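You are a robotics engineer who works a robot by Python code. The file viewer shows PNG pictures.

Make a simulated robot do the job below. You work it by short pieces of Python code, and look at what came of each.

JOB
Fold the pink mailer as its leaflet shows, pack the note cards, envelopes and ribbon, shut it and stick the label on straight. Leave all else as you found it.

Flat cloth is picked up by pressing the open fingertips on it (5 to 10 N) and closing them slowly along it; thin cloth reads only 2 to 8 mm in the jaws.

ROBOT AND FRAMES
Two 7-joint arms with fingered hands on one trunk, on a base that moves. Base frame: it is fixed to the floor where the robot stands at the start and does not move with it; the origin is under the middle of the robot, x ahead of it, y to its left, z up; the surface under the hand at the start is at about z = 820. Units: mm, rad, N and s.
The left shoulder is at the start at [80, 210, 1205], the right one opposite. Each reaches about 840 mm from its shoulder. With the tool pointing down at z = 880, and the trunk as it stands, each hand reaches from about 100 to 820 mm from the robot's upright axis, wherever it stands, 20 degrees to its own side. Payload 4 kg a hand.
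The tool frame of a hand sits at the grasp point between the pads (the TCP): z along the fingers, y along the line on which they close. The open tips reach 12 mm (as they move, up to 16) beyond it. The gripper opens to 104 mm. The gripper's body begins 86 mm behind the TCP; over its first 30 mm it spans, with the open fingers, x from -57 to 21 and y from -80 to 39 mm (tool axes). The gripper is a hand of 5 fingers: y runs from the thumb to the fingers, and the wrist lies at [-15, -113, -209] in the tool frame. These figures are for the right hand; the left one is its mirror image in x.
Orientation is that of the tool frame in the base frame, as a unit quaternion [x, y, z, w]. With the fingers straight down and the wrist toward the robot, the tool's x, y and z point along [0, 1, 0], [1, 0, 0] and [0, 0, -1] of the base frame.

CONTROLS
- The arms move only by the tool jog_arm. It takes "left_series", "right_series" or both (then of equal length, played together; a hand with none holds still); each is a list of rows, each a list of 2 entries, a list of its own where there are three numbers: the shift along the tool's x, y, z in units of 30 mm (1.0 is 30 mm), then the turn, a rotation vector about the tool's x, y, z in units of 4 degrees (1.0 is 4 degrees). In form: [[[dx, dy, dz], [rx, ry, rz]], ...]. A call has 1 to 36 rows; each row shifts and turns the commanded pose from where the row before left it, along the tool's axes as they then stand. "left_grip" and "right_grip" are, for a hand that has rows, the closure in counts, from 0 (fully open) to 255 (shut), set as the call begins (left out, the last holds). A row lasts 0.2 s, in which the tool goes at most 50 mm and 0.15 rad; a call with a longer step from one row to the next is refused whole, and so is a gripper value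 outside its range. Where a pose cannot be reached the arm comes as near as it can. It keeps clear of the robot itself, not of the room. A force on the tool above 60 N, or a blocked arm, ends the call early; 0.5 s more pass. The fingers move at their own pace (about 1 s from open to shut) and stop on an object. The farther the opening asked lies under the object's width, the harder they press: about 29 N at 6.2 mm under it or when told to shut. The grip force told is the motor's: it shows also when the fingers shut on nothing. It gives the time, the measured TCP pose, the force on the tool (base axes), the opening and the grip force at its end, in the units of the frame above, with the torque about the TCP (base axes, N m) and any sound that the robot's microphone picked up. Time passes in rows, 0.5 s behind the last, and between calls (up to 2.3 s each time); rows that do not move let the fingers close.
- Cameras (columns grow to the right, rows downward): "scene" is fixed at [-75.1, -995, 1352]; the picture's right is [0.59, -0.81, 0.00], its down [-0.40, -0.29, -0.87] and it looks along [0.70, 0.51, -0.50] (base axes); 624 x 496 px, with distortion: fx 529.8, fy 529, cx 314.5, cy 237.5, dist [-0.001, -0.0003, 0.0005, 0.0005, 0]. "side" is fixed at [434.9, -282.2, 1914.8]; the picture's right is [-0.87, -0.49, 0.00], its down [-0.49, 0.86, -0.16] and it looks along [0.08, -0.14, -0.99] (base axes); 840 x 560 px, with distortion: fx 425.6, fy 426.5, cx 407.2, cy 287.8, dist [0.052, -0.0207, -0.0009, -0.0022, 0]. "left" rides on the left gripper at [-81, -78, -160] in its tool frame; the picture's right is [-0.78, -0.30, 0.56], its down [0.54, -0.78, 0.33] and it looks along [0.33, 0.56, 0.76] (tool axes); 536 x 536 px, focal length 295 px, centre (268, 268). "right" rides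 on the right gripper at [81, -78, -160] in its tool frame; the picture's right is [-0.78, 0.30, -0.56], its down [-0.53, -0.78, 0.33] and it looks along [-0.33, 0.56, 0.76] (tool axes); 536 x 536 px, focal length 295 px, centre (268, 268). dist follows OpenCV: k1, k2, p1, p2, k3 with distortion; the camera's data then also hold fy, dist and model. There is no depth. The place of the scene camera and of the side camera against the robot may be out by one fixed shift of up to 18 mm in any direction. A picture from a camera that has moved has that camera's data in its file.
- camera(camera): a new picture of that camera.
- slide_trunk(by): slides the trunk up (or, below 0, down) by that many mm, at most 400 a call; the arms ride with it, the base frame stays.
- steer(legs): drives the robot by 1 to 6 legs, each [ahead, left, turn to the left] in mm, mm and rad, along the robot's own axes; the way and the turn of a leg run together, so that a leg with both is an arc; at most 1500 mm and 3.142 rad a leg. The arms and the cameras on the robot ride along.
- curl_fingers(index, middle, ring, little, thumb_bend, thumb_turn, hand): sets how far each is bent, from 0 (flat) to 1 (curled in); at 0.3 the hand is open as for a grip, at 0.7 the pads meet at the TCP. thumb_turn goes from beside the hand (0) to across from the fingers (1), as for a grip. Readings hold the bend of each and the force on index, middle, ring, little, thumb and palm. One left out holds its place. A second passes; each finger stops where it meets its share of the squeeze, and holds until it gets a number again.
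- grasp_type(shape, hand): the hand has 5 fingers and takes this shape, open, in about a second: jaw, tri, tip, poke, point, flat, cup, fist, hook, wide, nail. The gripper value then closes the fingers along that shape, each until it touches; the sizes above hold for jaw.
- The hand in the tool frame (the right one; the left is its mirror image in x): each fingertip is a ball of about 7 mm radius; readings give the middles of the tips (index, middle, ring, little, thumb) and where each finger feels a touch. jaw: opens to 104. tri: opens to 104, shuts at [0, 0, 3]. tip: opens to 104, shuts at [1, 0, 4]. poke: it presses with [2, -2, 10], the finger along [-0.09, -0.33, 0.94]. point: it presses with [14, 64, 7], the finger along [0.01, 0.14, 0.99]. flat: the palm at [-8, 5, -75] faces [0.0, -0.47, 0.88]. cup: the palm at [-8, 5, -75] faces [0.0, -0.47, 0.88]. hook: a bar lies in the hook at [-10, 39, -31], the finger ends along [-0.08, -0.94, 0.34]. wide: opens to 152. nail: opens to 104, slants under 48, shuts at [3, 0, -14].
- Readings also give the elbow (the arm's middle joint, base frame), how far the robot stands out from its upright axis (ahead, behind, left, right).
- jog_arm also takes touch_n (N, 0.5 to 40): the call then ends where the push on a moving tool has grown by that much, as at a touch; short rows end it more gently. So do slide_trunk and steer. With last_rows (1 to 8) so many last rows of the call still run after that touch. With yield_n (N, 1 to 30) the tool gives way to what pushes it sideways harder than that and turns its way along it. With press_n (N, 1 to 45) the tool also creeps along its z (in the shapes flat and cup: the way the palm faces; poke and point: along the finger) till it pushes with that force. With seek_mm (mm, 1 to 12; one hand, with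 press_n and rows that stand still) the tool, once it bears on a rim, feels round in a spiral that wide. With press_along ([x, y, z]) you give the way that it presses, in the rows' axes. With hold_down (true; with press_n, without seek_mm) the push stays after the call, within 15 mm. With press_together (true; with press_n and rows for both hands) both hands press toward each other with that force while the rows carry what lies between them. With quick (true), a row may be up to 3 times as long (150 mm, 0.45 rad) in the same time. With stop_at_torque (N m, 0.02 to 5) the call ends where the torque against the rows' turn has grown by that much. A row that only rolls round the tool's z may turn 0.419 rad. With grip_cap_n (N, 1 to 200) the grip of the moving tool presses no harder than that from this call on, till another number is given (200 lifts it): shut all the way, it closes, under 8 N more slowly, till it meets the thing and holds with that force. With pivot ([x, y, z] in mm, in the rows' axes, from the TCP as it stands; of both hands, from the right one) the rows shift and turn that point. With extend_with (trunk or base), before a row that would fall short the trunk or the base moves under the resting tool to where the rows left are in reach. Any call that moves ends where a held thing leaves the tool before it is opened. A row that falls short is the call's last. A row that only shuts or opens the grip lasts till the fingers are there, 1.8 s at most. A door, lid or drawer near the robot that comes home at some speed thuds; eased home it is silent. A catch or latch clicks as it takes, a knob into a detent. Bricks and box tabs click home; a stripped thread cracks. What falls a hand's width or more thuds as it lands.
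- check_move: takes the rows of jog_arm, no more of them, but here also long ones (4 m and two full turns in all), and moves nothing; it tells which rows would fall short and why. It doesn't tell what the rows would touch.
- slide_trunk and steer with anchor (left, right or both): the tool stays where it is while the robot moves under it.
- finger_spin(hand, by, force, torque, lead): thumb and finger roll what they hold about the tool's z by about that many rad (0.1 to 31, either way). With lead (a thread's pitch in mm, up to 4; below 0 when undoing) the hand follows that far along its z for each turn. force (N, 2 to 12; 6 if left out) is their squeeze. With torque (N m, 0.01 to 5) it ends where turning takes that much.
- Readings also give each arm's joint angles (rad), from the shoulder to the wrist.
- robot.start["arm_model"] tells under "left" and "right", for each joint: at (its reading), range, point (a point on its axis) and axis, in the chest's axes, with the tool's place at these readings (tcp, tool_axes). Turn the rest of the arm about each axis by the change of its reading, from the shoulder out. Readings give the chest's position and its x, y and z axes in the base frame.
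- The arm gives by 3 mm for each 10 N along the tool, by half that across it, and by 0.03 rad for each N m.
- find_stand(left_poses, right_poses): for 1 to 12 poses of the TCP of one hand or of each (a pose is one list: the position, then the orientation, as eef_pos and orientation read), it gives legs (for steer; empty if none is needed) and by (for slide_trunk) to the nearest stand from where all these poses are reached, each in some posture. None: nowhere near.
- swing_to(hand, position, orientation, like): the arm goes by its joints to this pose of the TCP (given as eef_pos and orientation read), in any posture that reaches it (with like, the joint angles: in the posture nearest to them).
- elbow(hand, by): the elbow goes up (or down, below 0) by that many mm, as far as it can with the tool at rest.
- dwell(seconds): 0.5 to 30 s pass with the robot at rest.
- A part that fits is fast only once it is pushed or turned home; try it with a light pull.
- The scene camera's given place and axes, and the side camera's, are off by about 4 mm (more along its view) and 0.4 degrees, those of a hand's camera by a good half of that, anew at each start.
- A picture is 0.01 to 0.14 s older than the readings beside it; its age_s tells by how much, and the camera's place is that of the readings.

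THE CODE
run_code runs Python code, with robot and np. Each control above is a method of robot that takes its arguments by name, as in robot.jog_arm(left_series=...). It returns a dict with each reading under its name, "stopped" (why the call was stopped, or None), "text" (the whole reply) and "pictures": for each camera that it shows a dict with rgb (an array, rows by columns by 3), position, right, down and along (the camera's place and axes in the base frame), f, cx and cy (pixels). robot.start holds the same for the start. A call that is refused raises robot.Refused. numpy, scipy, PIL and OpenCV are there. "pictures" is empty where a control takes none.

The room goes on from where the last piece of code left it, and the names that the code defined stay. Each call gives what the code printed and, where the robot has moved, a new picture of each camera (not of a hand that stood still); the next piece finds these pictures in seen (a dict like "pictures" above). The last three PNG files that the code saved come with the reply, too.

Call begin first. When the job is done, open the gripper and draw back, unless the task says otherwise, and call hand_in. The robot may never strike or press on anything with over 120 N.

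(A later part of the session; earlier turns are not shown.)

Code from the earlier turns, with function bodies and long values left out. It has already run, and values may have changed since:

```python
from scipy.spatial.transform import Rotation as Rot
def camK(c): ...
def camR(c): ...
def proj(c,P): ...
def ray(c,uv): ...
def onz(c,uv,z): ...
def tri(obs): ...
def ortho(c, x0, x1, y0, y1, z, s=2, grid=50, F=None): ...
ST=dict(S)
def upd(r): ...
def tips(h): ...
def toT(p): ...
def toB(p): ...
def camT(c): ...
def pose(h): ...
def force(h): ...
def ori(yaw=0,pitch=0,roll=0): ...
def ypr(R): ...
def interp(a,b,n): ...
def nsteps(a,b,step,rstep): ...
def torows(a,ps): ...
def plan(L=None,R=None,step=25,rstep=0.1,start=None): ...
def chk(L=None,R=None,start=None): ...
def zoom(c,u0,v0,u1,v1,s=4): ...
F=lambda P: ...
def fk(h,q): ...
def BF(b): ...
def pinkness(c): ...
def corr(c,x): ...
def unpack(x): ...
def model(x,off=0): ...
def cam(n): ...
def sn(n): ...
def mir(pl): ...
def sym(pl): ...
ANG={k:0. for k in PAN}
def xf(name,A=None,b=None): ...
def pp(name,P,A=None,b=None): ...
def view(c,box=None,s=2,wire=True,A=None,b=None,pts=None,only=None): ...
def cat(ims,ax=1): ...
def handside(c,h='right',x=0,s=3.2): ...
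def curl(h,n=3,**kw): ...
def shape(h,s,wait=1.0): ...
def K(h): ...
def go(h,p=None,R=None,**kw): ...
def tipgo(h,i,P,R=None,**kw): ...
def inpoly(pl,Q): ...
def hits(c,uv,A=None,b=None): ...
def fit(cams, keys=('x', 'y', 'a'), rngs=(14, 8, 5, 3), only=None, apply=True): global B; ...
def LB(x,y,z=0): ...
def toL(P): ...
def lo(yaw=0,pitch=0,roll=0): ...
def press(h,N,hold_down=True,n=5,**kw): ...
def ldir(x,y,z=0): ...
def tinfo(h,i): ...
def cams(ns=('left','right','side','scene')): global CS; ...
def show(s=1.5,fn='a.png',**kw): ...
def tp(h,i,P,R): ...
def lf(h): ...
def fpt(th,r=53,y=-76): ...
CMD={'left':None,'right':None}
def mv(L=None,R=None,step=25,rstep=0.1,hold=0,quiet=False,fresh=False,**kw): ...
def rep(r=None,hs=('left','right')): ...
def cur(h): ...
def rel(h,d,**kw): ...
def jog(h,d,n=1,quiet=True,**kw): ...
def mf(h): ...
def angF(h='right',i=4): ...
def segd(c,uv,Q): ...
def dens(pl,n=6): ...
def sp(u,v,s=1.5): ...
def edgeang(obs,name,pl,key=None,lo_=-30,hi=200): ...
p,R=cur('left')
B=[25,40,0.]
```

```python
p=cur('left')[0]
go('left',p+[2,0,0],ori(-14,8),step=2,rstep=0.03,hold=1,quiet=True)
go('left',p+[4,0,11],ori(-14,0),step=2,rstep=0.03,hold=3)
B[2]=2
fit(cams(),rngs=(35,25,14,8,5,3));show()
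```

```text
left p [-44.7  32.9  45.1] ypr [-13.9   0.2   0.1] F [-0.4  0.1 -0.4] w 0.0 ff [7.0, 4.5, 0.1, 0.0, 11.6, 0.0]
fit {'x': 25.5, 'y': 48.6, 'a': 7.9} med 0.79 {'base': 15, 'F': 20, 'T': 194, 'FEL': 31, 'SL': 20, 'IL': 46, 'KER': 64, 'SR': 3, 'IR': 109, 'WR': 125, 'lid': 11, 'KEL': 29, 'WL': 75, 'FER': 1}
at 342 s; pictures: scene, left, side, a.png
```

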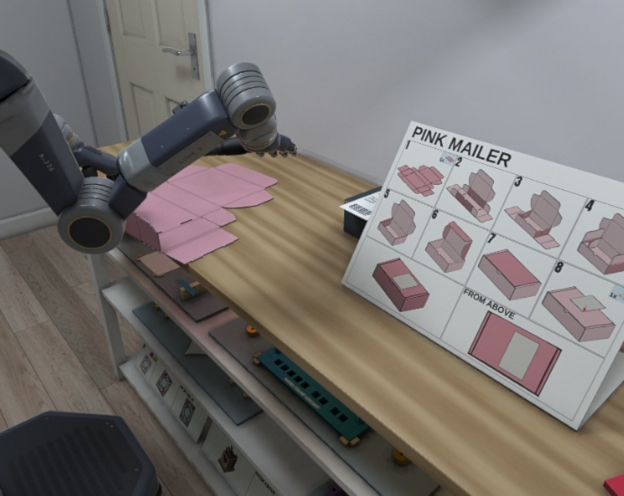

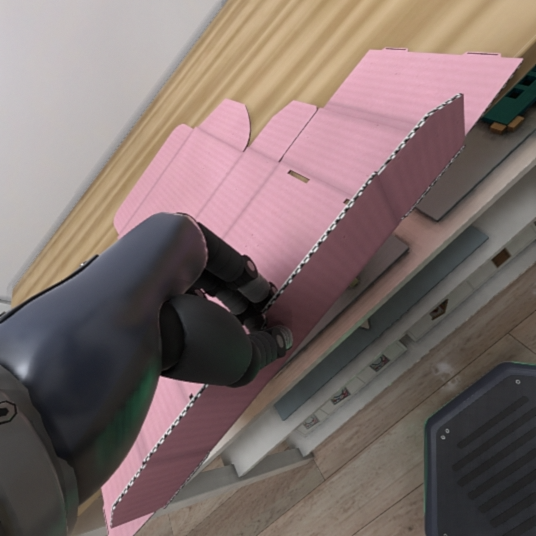

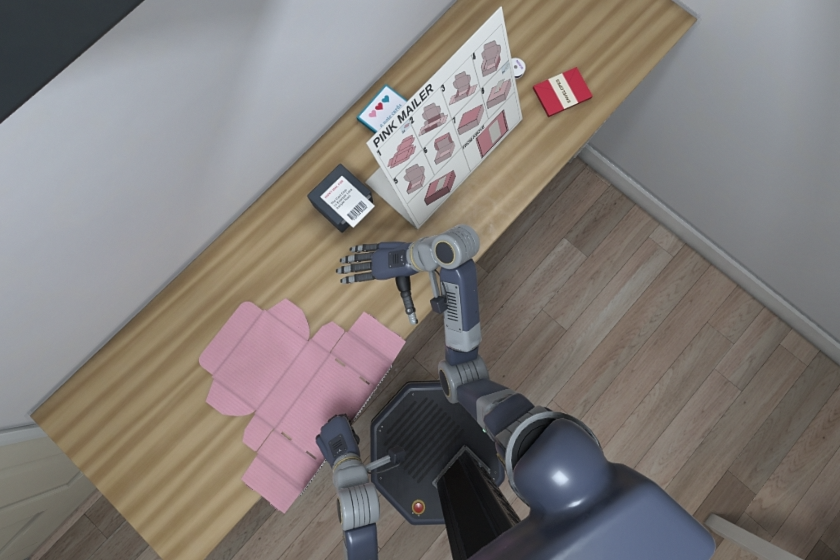

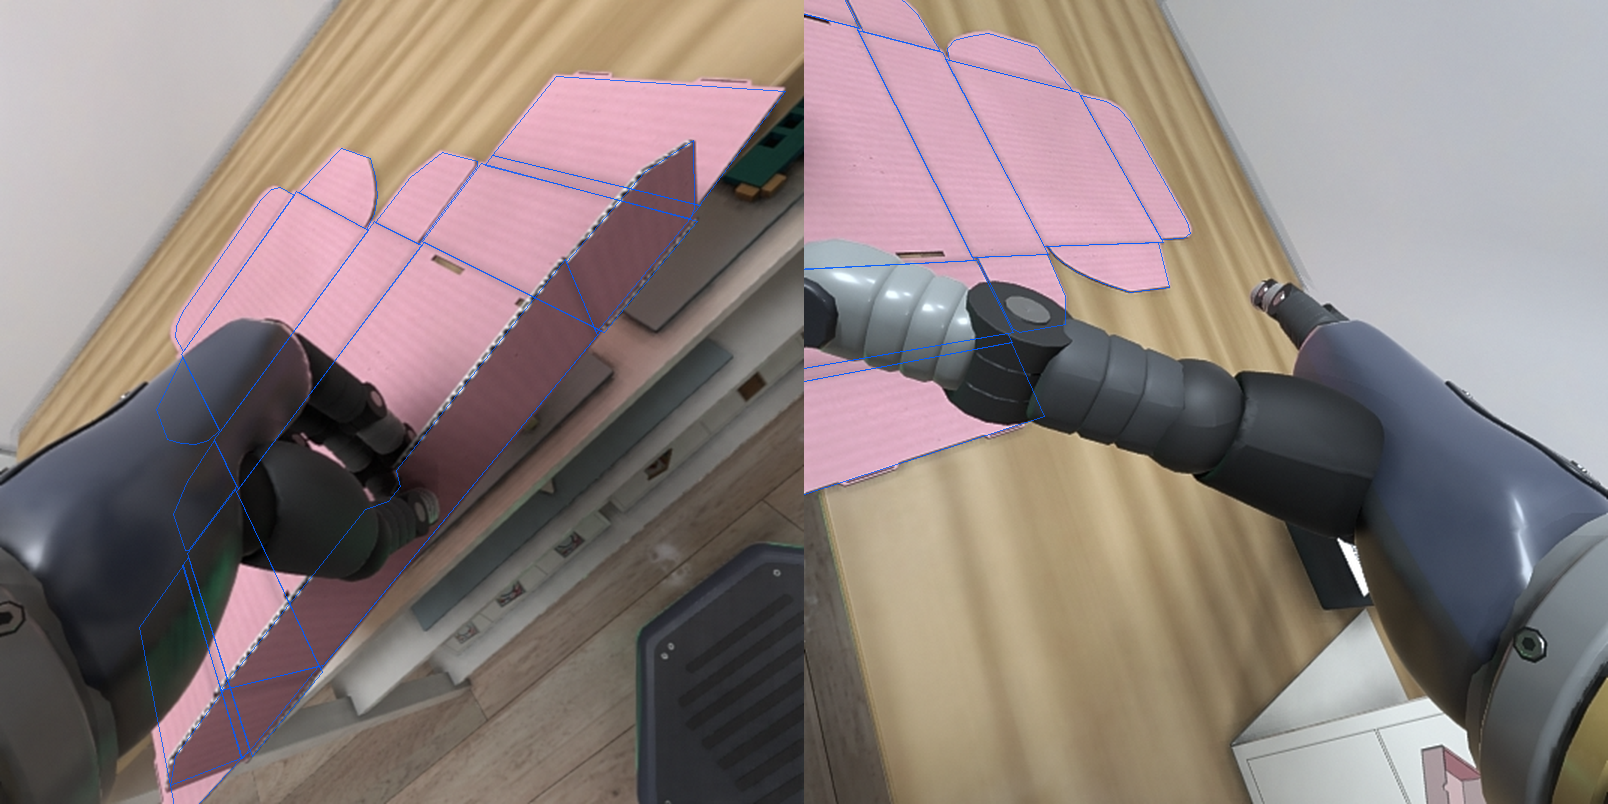

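```python
go('left',None,ori(0,0),quiet=True)
Rr=ori(30,-12)
mv(R=[tp('right',1,LB(84,-220,60),Rr),tp('right',1,LB(84,-220,17),Rr)],quiet=True)
jog('right',[0,0,-14],10,touch_n=2);tinfo('right',1)
piv=pose('left')[0]*[1,1,0]
q=LB(74.5,-220,7.5);q2=piv+Rot.from_euler('z',-B[2]-0.5,degrees=True).apply(q-piv)
mv(R=[tp('right',1,q,Rr),tp('right',1,q2,Rr)],step=3,press_n=1.2)
rel('right',[3,0,40],quiet=True,hold=2)
B=[26,40,0.];fit(cams(),rngs=(25,14,8,5,3));show()
```

```text
right p [  37.6 -199.7    8. ] ypr [ 30.2 -11.9  -0.4] F [0.4 0.1 0.1] w 167.6 ff [0.0, 0.0, 0.1, 0.0, 0.0, 0.0]
  STOPPED: stopped in row 10 (right hand): the force on the tool changed by as much as was asked; the
   right tip [  83.6 -214.6    7. ] touch None F [0.4 0.  0.1] ff [0.0, 0.0, 0.1, 0.0, 0.0, 0.0]
  right p [  -0.1 -229.9   10.7] ypr [ 29.6 -12.1   0.1] F [ 0.8  0.2 -0.4] w 167.7 ff [0.0, 0.7, 0.1, 0.1, 0.1, 0.0]
fit {'x': 23.9, 'y': 57.2, 'a': -0.1} med 1.82 {'lid': 5, 'T': 63, 'WL': 12, 'KER': 4, 'IR': 16, 'KEL': 6, 'IL': 9, 'WR': 1}
at 354 s; pictures: scene, right, left, side, a.png
```

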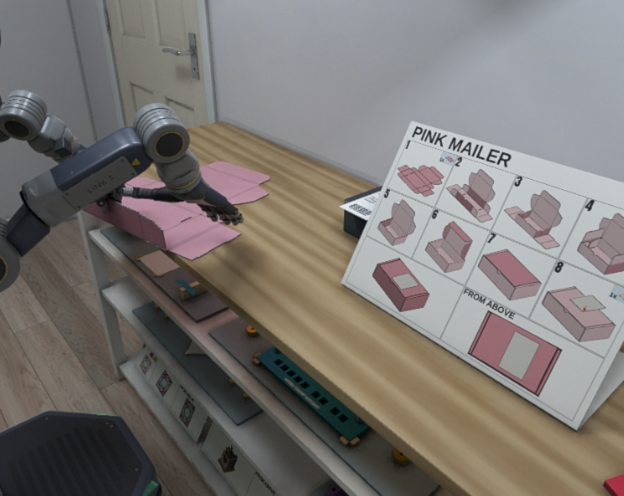

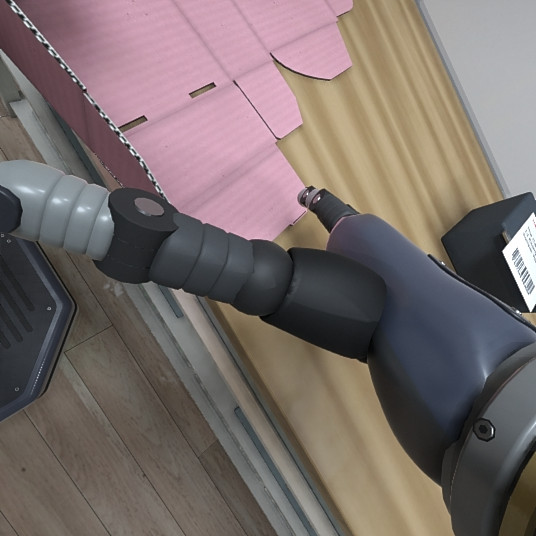

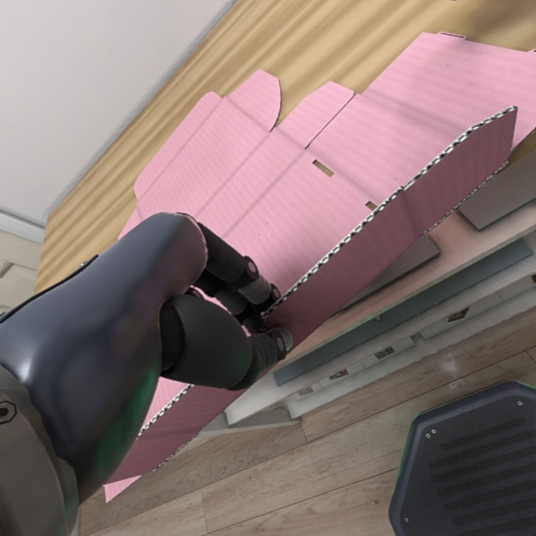

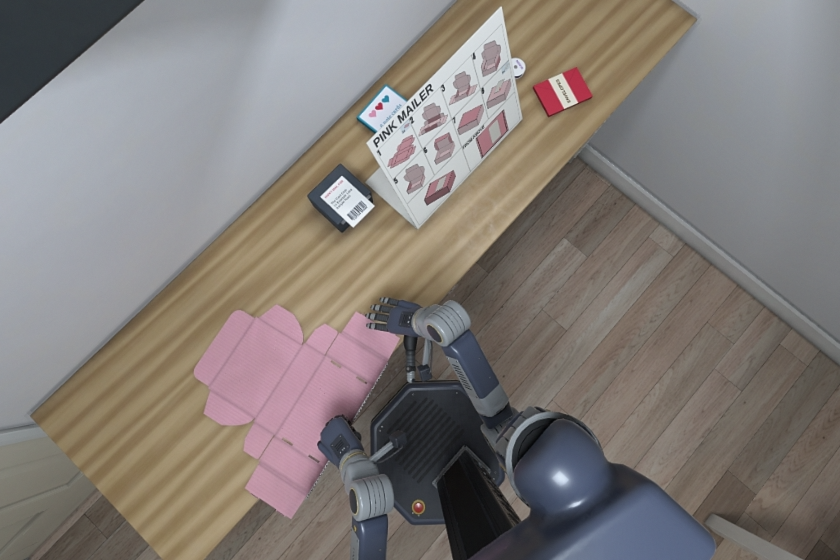

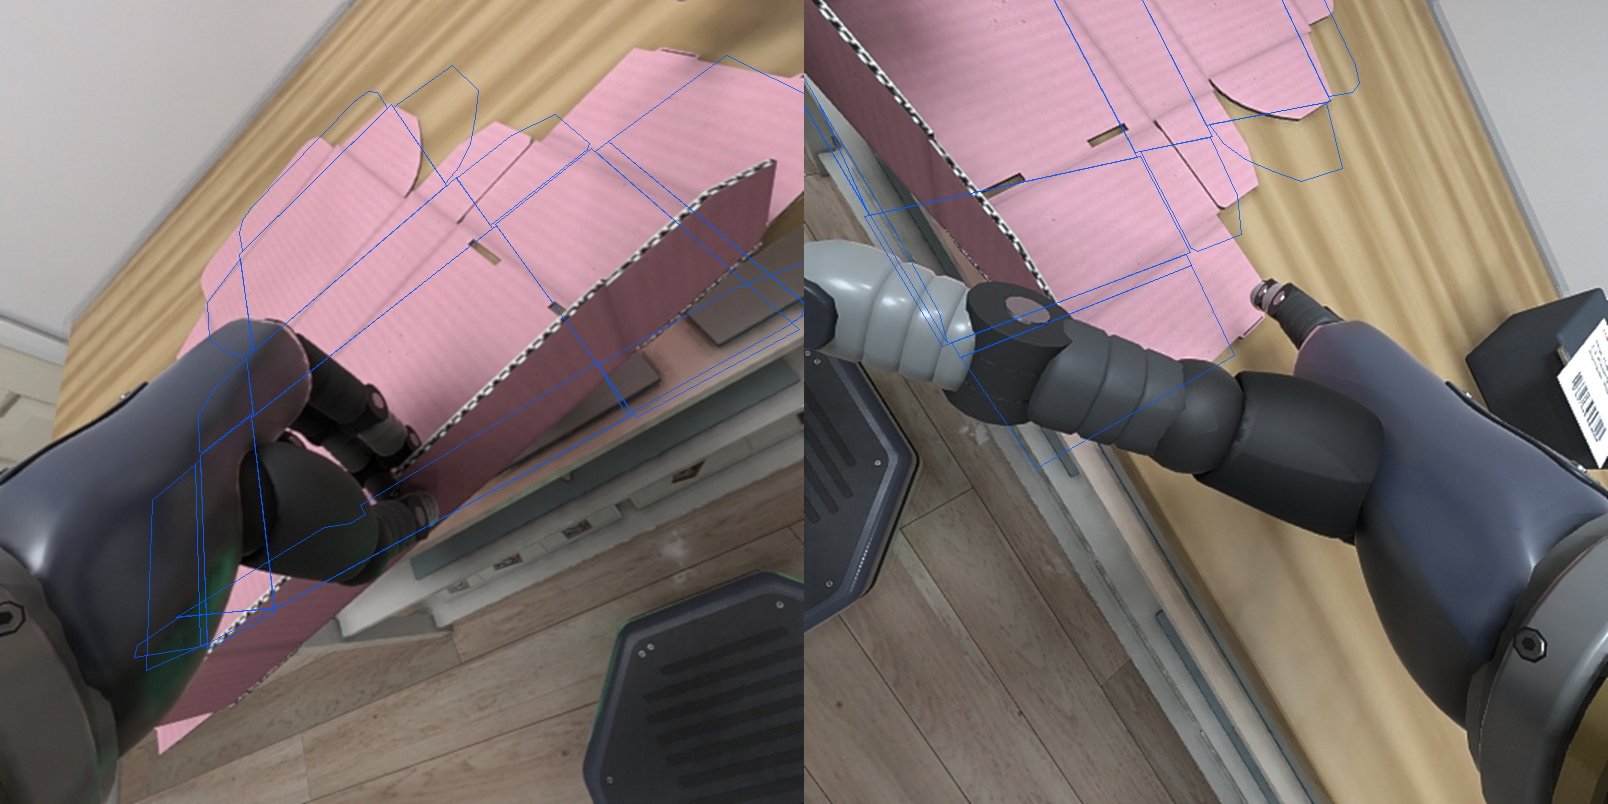

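```python
B=[25,52,11.];fit(list(CS.values()),rngs=(25,14,8,5,3));show();rep()
```

```text
fit {'x': 22.9, 'y': 54.8, 'a': 12.2} med 0.76 {'base': 19, 'F': 13, 'lid': 9, 'T': 161, 'FEL': 33, 'SL': 24, 'IL': 41, 'WL': 45, 'KER': 58, 'SR': 3, 'IR': 90, 'WR': 121, 'FER': 2, 'KEL': 31, 'K': 2}
  left p [-44.7  33.5  44.4] ypr [-0.1  0.1  0.2] F [-0.1  0.4  1.3] w 0.0 ff [4.3, 4.0, 2.4, 0.1, 10.9, 0.0]
  right p [   2.6 -229.9   50.9] ypr [ 29.7 -12.1   0.2] F [-0.2  0.4 -0.1] w 167.7 ff [0.0, 0.0, 0.0, 0.0, 0.0, 0.0]
at 354 s; pictures: a.png
```

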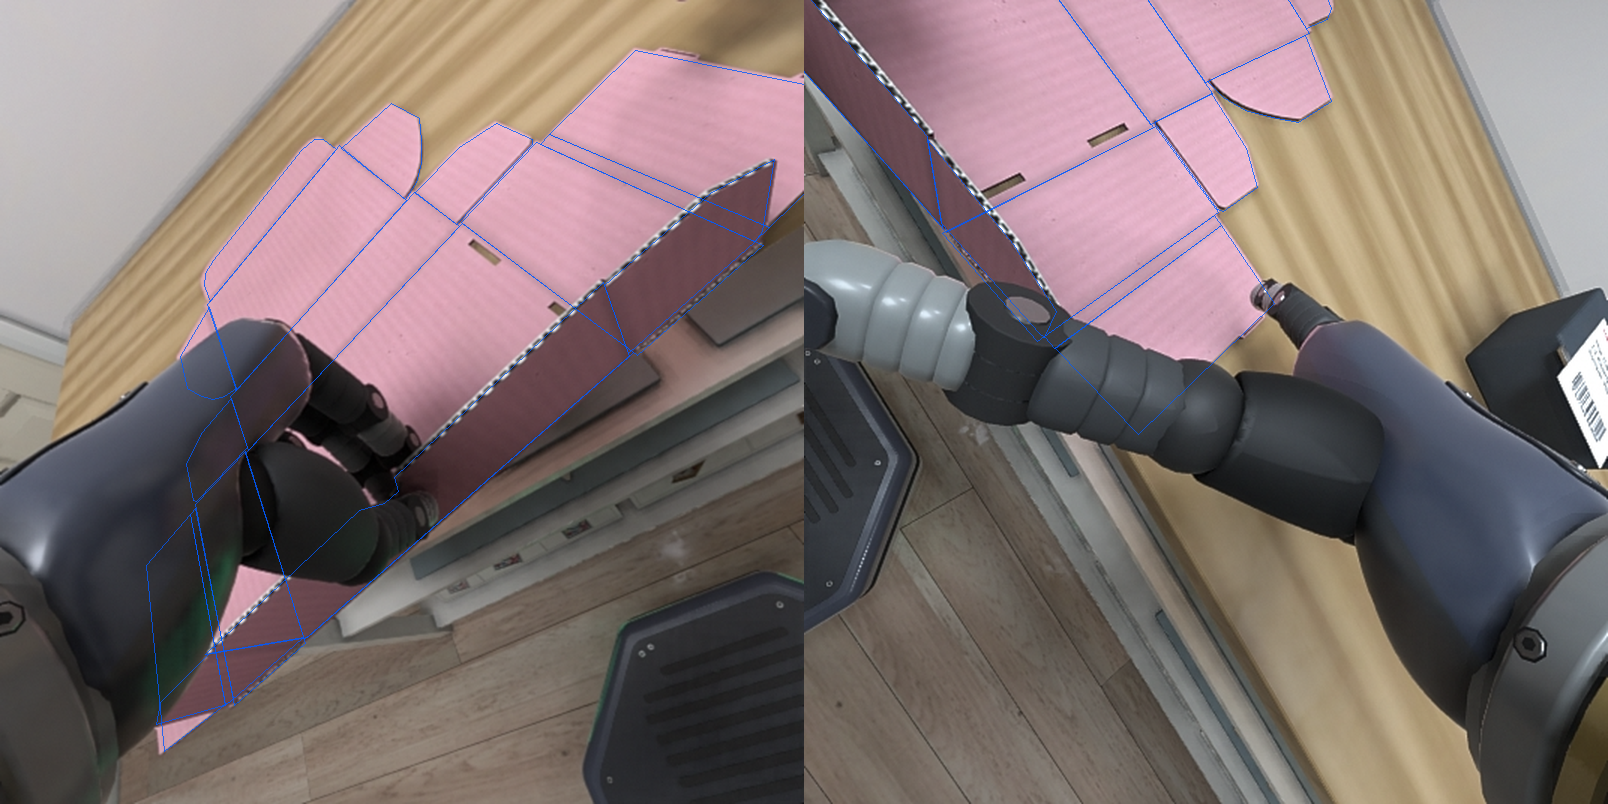

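```python
def fitB(cs=None,das=(-10,-5,0,5,10),keys=('x','y','a'),**kw):
    import io,contextlib
    global B
    cs=cs or cams();B0=np.array(B,float);best=None;A0=dict(ANG)
    for da in das:
        B=B0+[0,0,da];ANG.update(A0);f=io.StringIO()
        try:
            with contextlib.redirect_stdout(f): fit(cs,keys=keys,rngs=(25,12,5,3),**kw)
        except Exception as e: continue
        s=f.getvalue();n=sum(eval(s[s.rindex('{'):]).values())
        if best is None or n>best[0]: best=(n,np.array(B),s,dict(ANG))
    B=best[1];ANG.update(best[3]);print(best[2].strip())
go('left',None,ori(-24,0),rstep=0.04,hold=3)
B=[25,42,2.];fitB(das=(-4,0,4));show()
```

```text
left p [-42.7  33.7  45.1] ypr [-23.7   0.2   0.1] F [ 0.5 -0.1  1.8] w 0.0 ff [8.9, 2.2, 0.1, 0.0, 10.9, 0.1]
fit {'x': 26.0, 'y': 48.4, 'a': 7.6} med 0.99 {'base': 20, 'F': 24, 'T': 136, 'FEL': 34, 'SL': 20, 'KER': 57, 'IR': 71, 'WR': 118, 'lid': 9, 'FER': 2, 'SR': 4, 'KEL': 29, 'IL': 39, 'WL': 39}
at 357 s; pictures: scene, left, side, a.png
```

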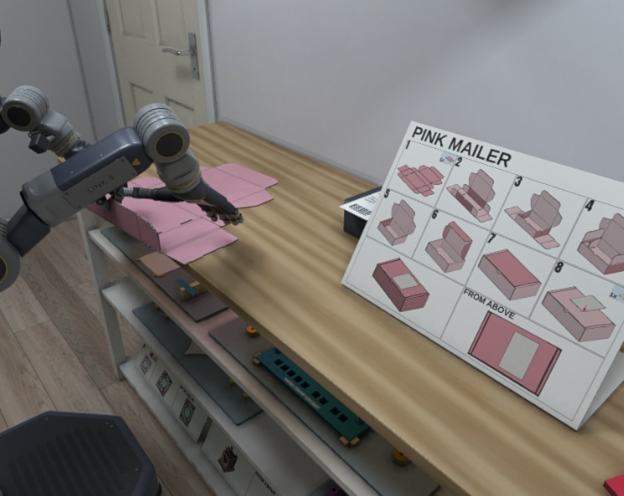

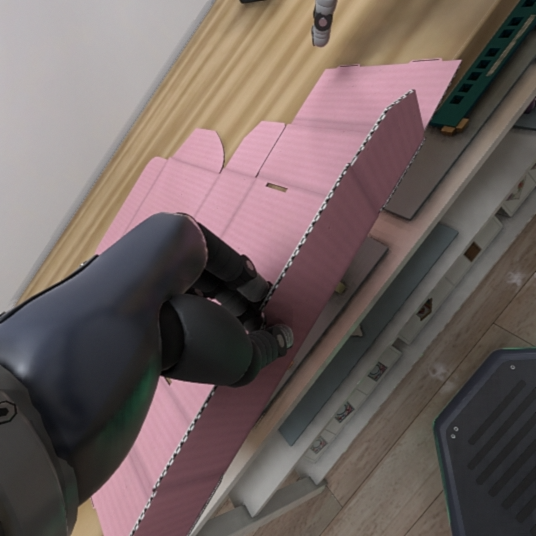

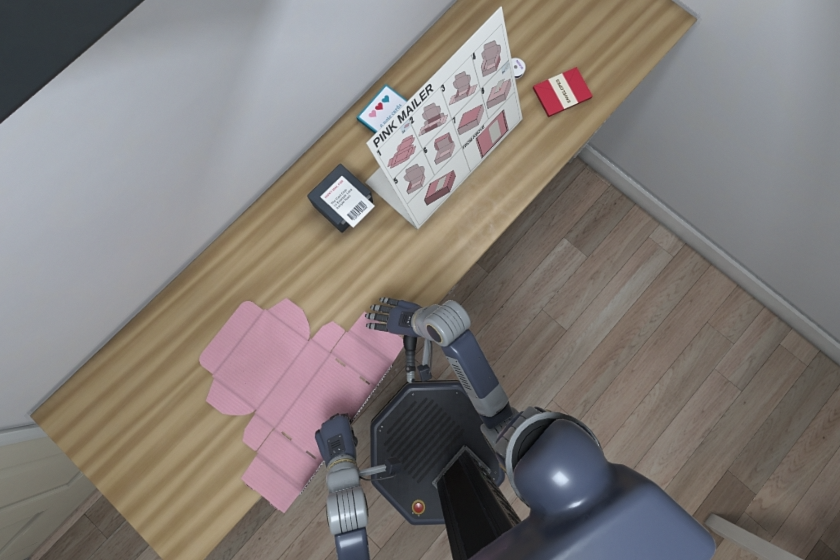

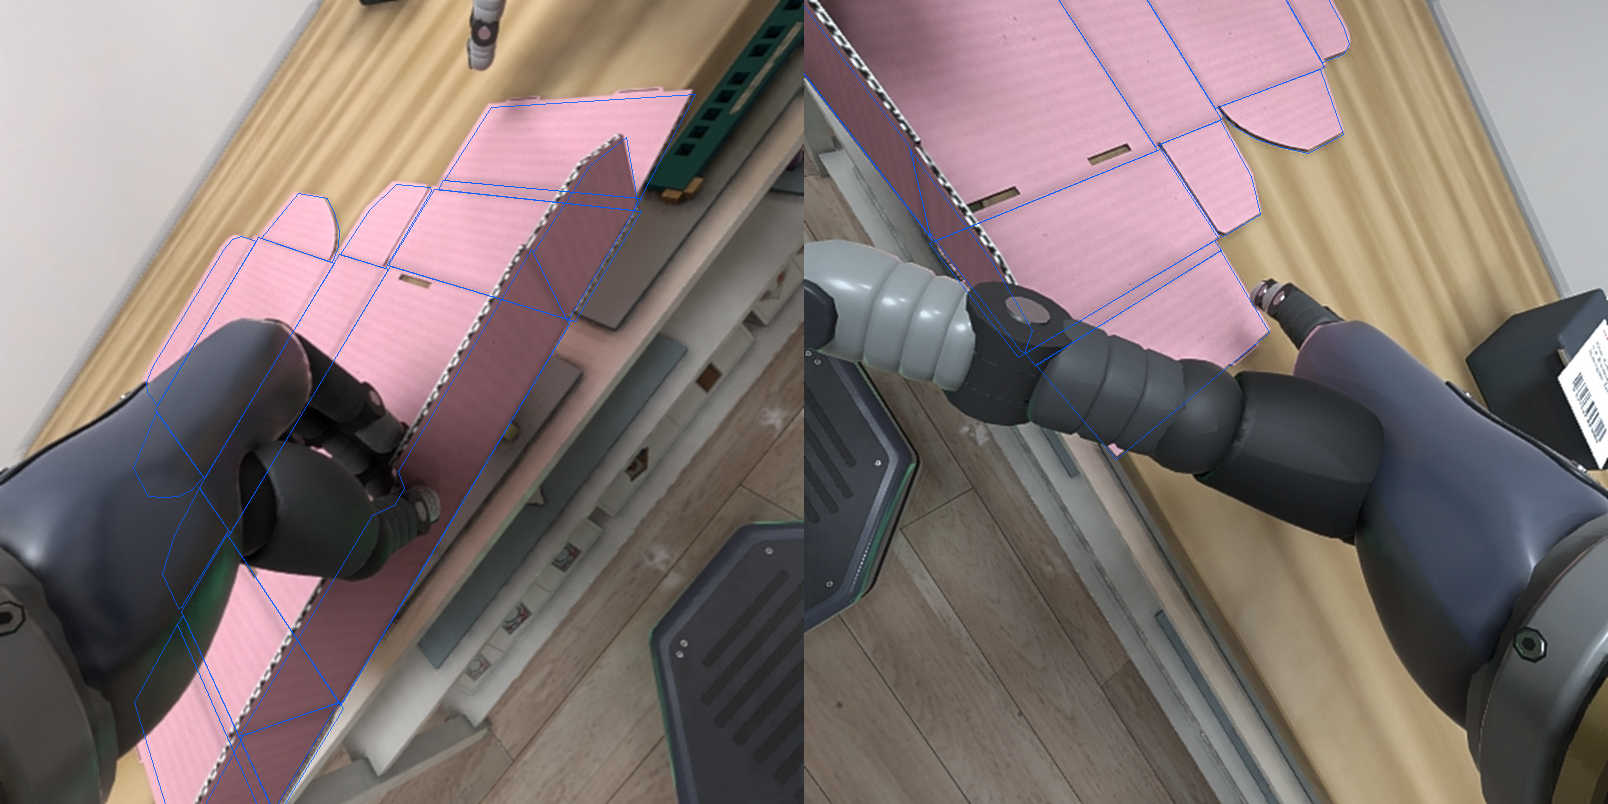

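```python
Rr=ori(30,-12)
mv(R=[tp('right',1,LB(86,-215,50),Rr),tp('right',1,LB(86,-215,17),Rr)],quiet=True)
jog('right',[0,0,-14],10,touch_n=2);tinfo('right',1)
piv=pose('left')[0]*[1,1,0]
q=LB(74.5,-215,7.3);q2=piv+Rot.from_euler('z',-B[2]-0.5,degrees=True).apply(q-piv)
mv(R=[tp('right',1,q,Rr),tp('right',1,q2,Rr)],step=3,press_n=1.5);tinfo('right',1)
rel('right',[3,0,40],quiet=True,hold=2)
B=[26,40,1.];fitB(das=(-4,0,4));show()
```

```text
right p [  42.9 -195.3    8.6] ypr [ 30.1 -11.6   0.2] F [1.5 0.7 2.8] w 168.0 ff [0.1, 2.5, 0.0, 0.0, 0.0, 0.0]
  STOPPED: stopped in row 10 (right hand): the force on the tool changed by as much as was asked; the
   right tip [  87.1 -213.3    5.2] touch [  87.  -213.1   -0.7] F [1.6 0.5 2.8] ff [0.1, 2.5, 0.0, 0.0, 0.0, 0.0]
  right p [   1.2 -222.5    7.9] ypr [ 30.  -12.3  -0. ] F [ 0.2 -0.9  1.1] w 168.0 ff [0.1, 1.2, 0.0, 0.1, 0.0, 0.1]
   right tip [  42.9 -232.9    4.9] touch [  42.6 -233.5   -2.3] F [ 0.1 -0.9  1.1] ff [0.1, 1.2, 0.0, 0.1, 0.0, 0.1]
fit {'x': 25.4, 'y': 38.0, 'a': -0.9} med 0.49 {'T': 135, 'FEL': 1, 'IL': 39, 'KER': 55, 'IR': 54, 'WR': 112, 'base': 10, 'F': 14, 'lid': 9, 'FER': 7, 'SR': 2, 'KEL': 25, 'SL': 5, 'WL': 49}
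at 366 s; pictures: scene, right, side, a.png
```

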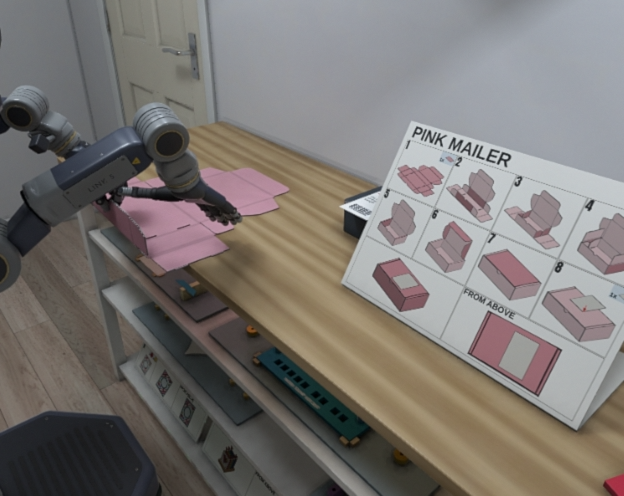

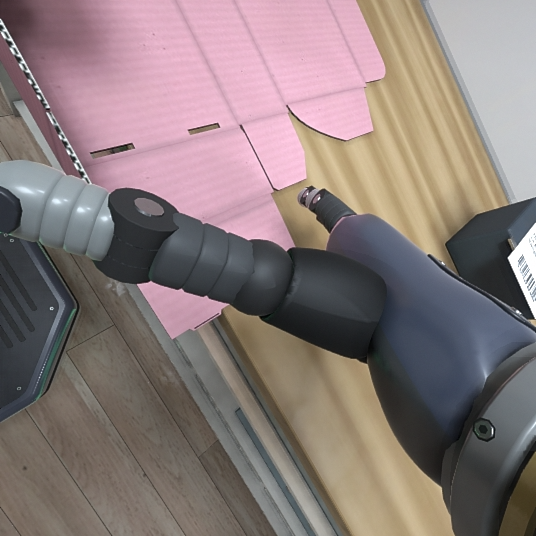

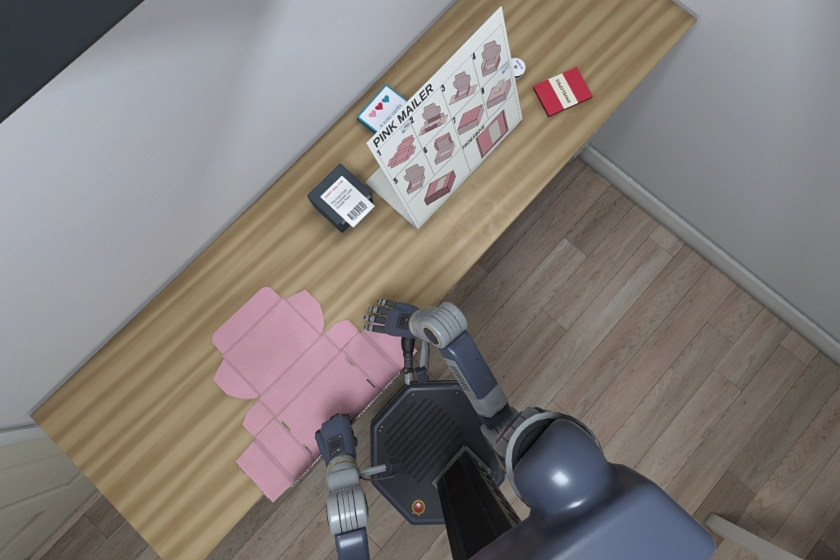

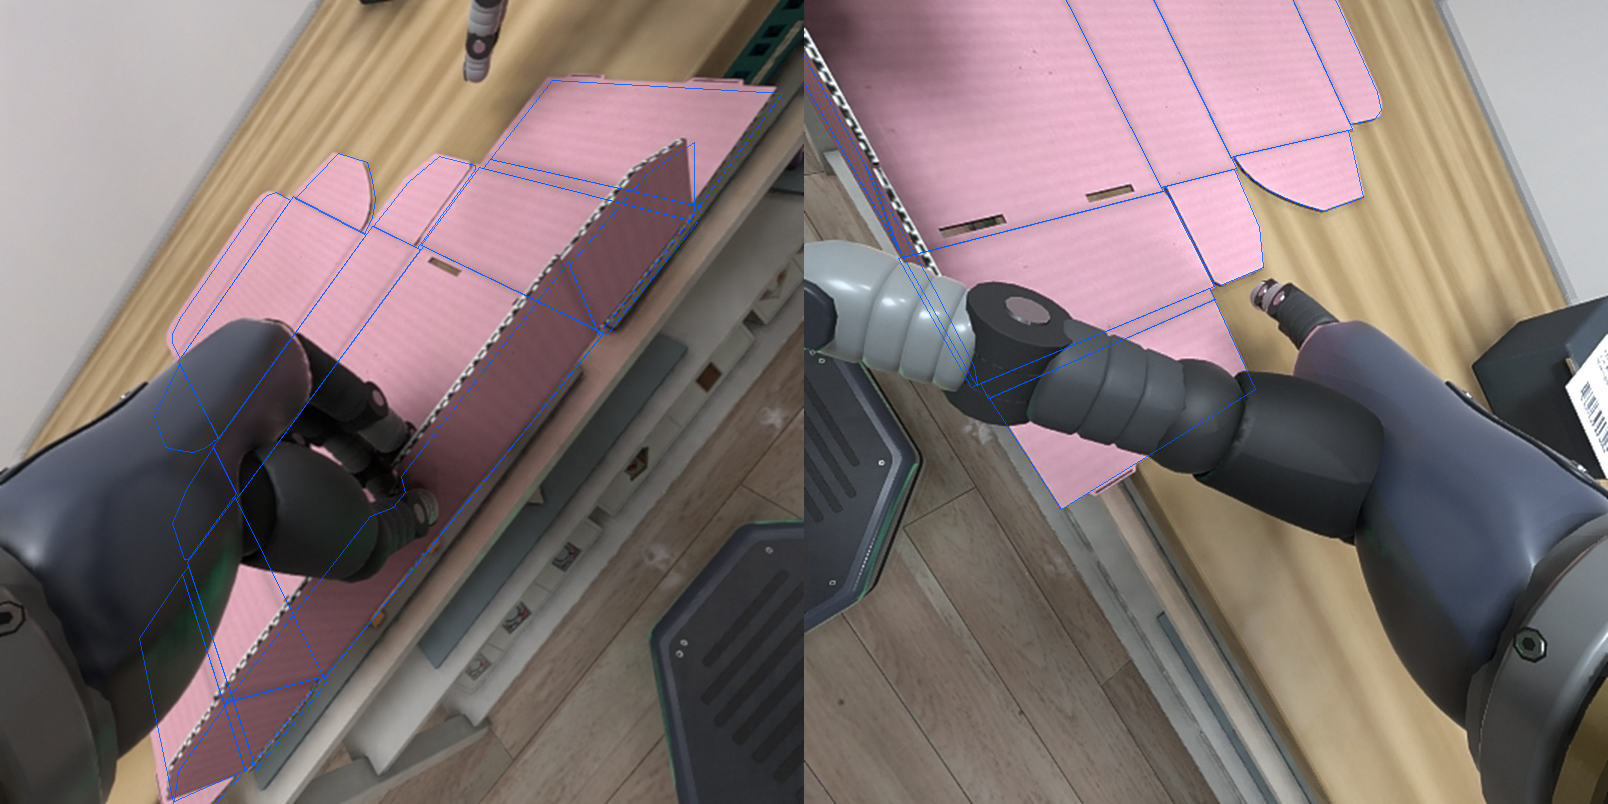

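```python
Rr=lo(78,10)
def kpt(ph,r=143,y=-97): return pp('K',[72+r,y,-9.5],{'K':ph})
arc=[tp('right',0,LB(215,-190,12),Rr),tp('right',0,LB(215,-97,12),Rr)]+[tp('right',0,kpt(a),Rr) for a in(20,40,60,80,100,115,128)]
pre=tp('right',0,LB(215,-190,60),Rr)
chk(R=[pre]+arc)
mv(R=[(cur('right')[0]+[0,0,50],None),pre,arc[0]]);print(toL(tips('right')),ST['right_joint angles'])
p,R=cur('left')
go('left',p+[-2,0,-11],Rot.from_euler('y',-9,degrees=True).as_matrix()@R,step=2,rstep=0.03,hold=3)
cams();show(wire=False)
```

```text
every row is in reach
right fingertips at the last pose, as now bent (base frame): [[509.0, -185.0, 940.0], [533.0, -186.0, 935.0], [550.0, -203.0, 940.0], [558.0, -234.0, 949.0], [357.0, -277.0, 979.0]]
  right p [ 228.5 -247.3  -26.5] ypr [76.9  9.7  0.2] F [-0.1  0.1  0.6] w 168.1 ff [0.0, 0.0, 0.0, 0.0, 0.0, 0.1]
[[ 214.45 -190.76   13.28]
 [ 238.26 -185.17    9.94]
 [ 259.84 -198.48   13.48]
 [ 275.   -226.94   23.18]
 [  90.38 -318.77   54.28]] [0.312, 0.895, 0.243, 0.379, 0.606, -1.491, -1.913]
  left p [-46.4  32.1  34.8] ypr [-23.8   8.3   3.7] F [-0.7  0.4  3.9] w 0.0 ff [7.9, 2.4, 0.0, 0.1, 11.0, 0.0]
at 371 s; pictures: scene, right, left, side, a.png
```

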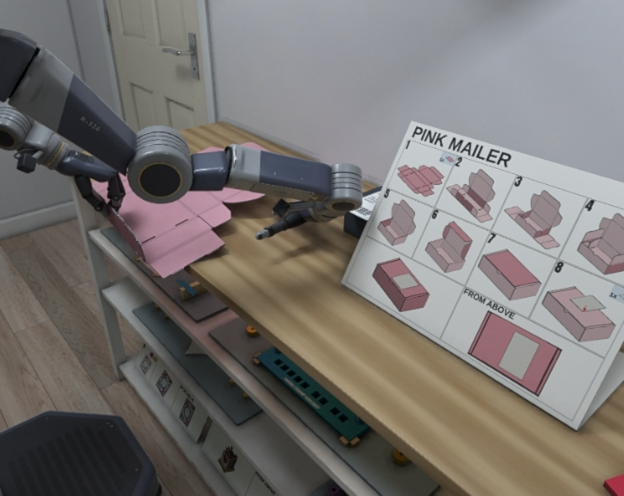

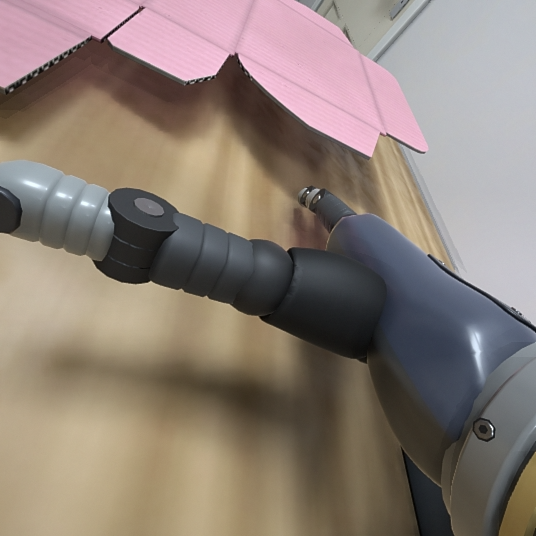

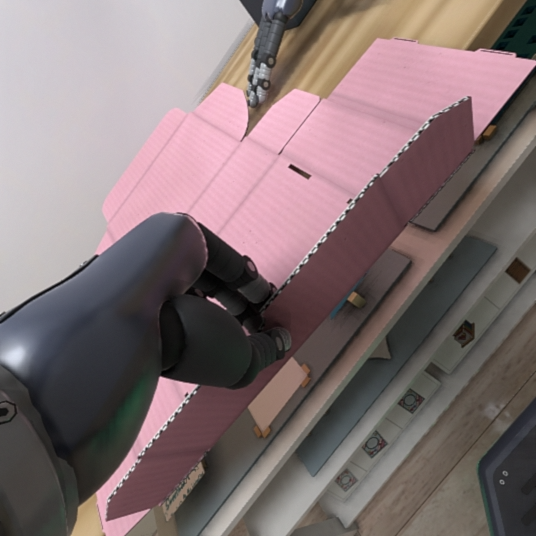

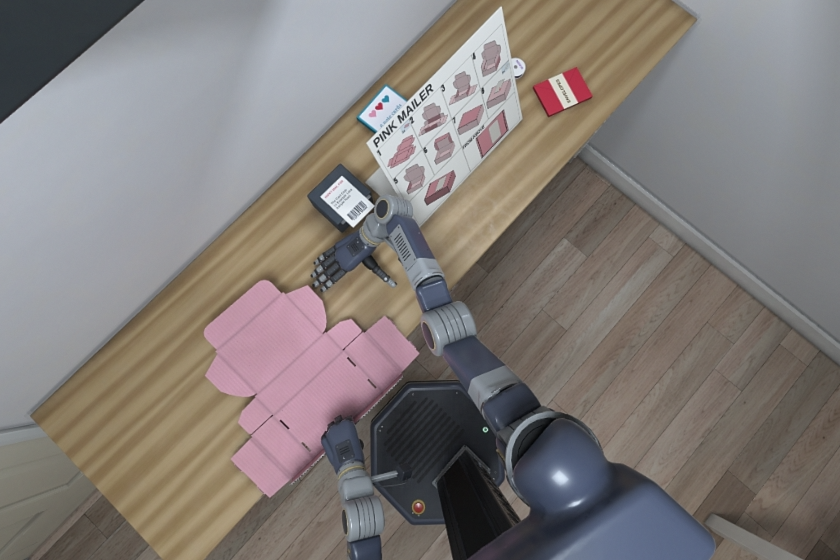

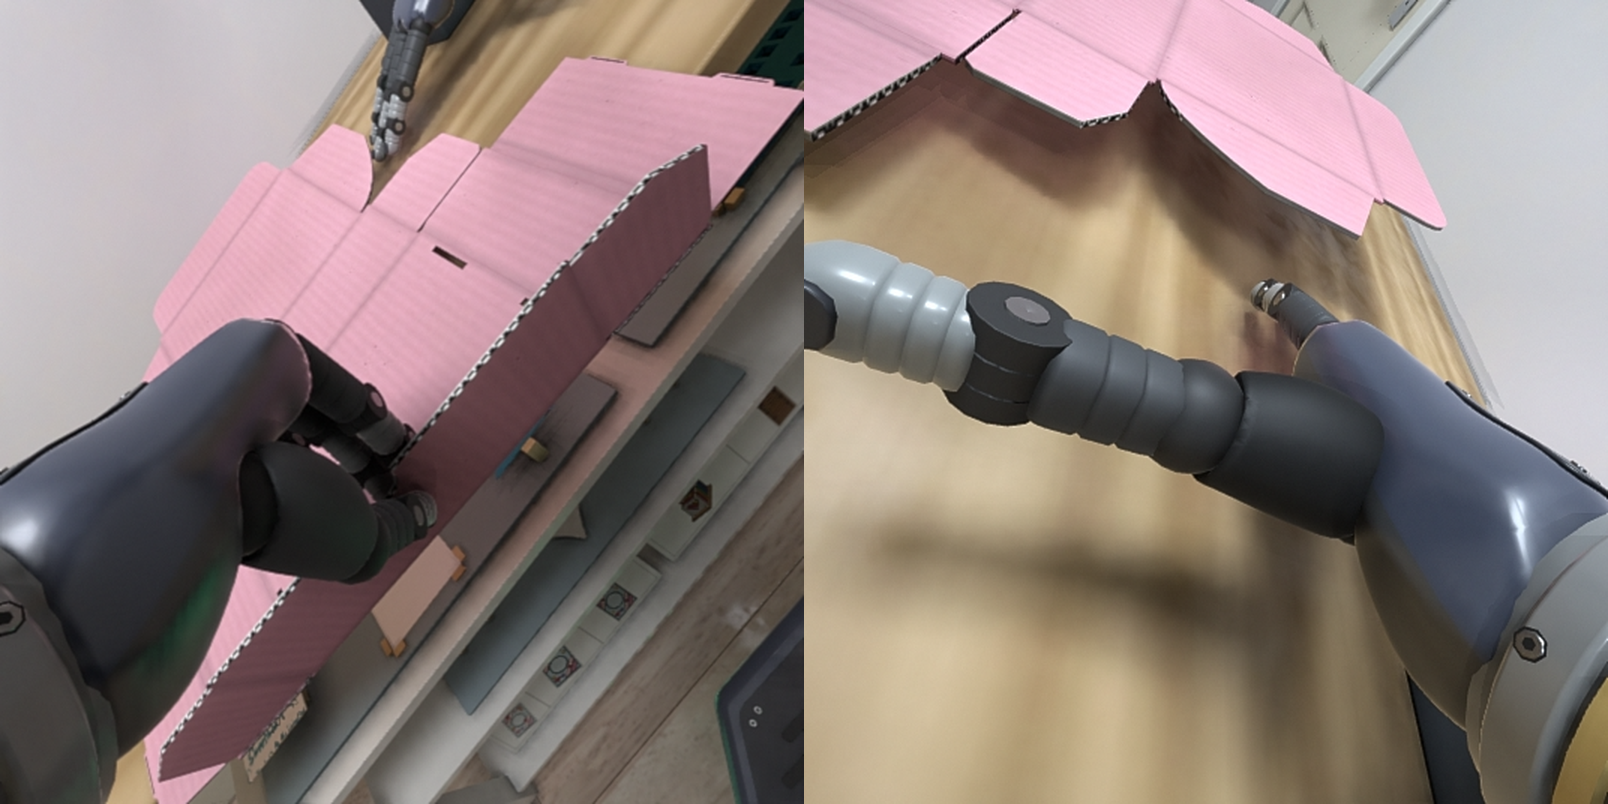

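```python
mv(R=arc[1],step=8,touch_n=3)
p,R=cur('left')
go('left',p+[1,0,6],Rot.from_euler('y',5,degrees=True).as_matrix()@R,step=2,rstep=0.03,hold=2)
go('left',hold=6,left_grip=130)
rel('left',[0,0,70],quiet=True)
curl('left',index=0.17,middle=0.1,ring=0.17,little=0.0,thumb_bend=0.0,thumb_turn=0.0,n=4);print(ST['left_fingertips'])
cams();show()
```

```text
right p [ 231.3 -154.8  -28. ] ypr [76.9  9.7  0.2] F [ 0.7 -0.2 -0.4] w 169.6 ff [0.5, 0.0, 0.1, 0.0, 0.0, 0.0]
  left p [-44.1  33.6  39.4] ypr [-23.5   3.8   1.7] F [-0.3  0.9  0.8] w 0.0 ff [7.6, 2.5, 0.0, 0.0, 10.2, 0.1]
  left p [-44.2  33.4  39.4] ypr [-23.7   3.8   1.7] F [-0.2  0.3  0.3] w 50.5 ff [0.0, 0.0, 0.0, 0.0, 0.1, 0.0]
[[-8.6, 76.8, -6.0], [11.3, 92.2, -7.0], [29.6, 77.8, -7.2], [53.0, 73.9, -33.2], [-71.2, -68.9, -27.9]]
at 388 s; pictures: scene, right, left, side, a.png
```

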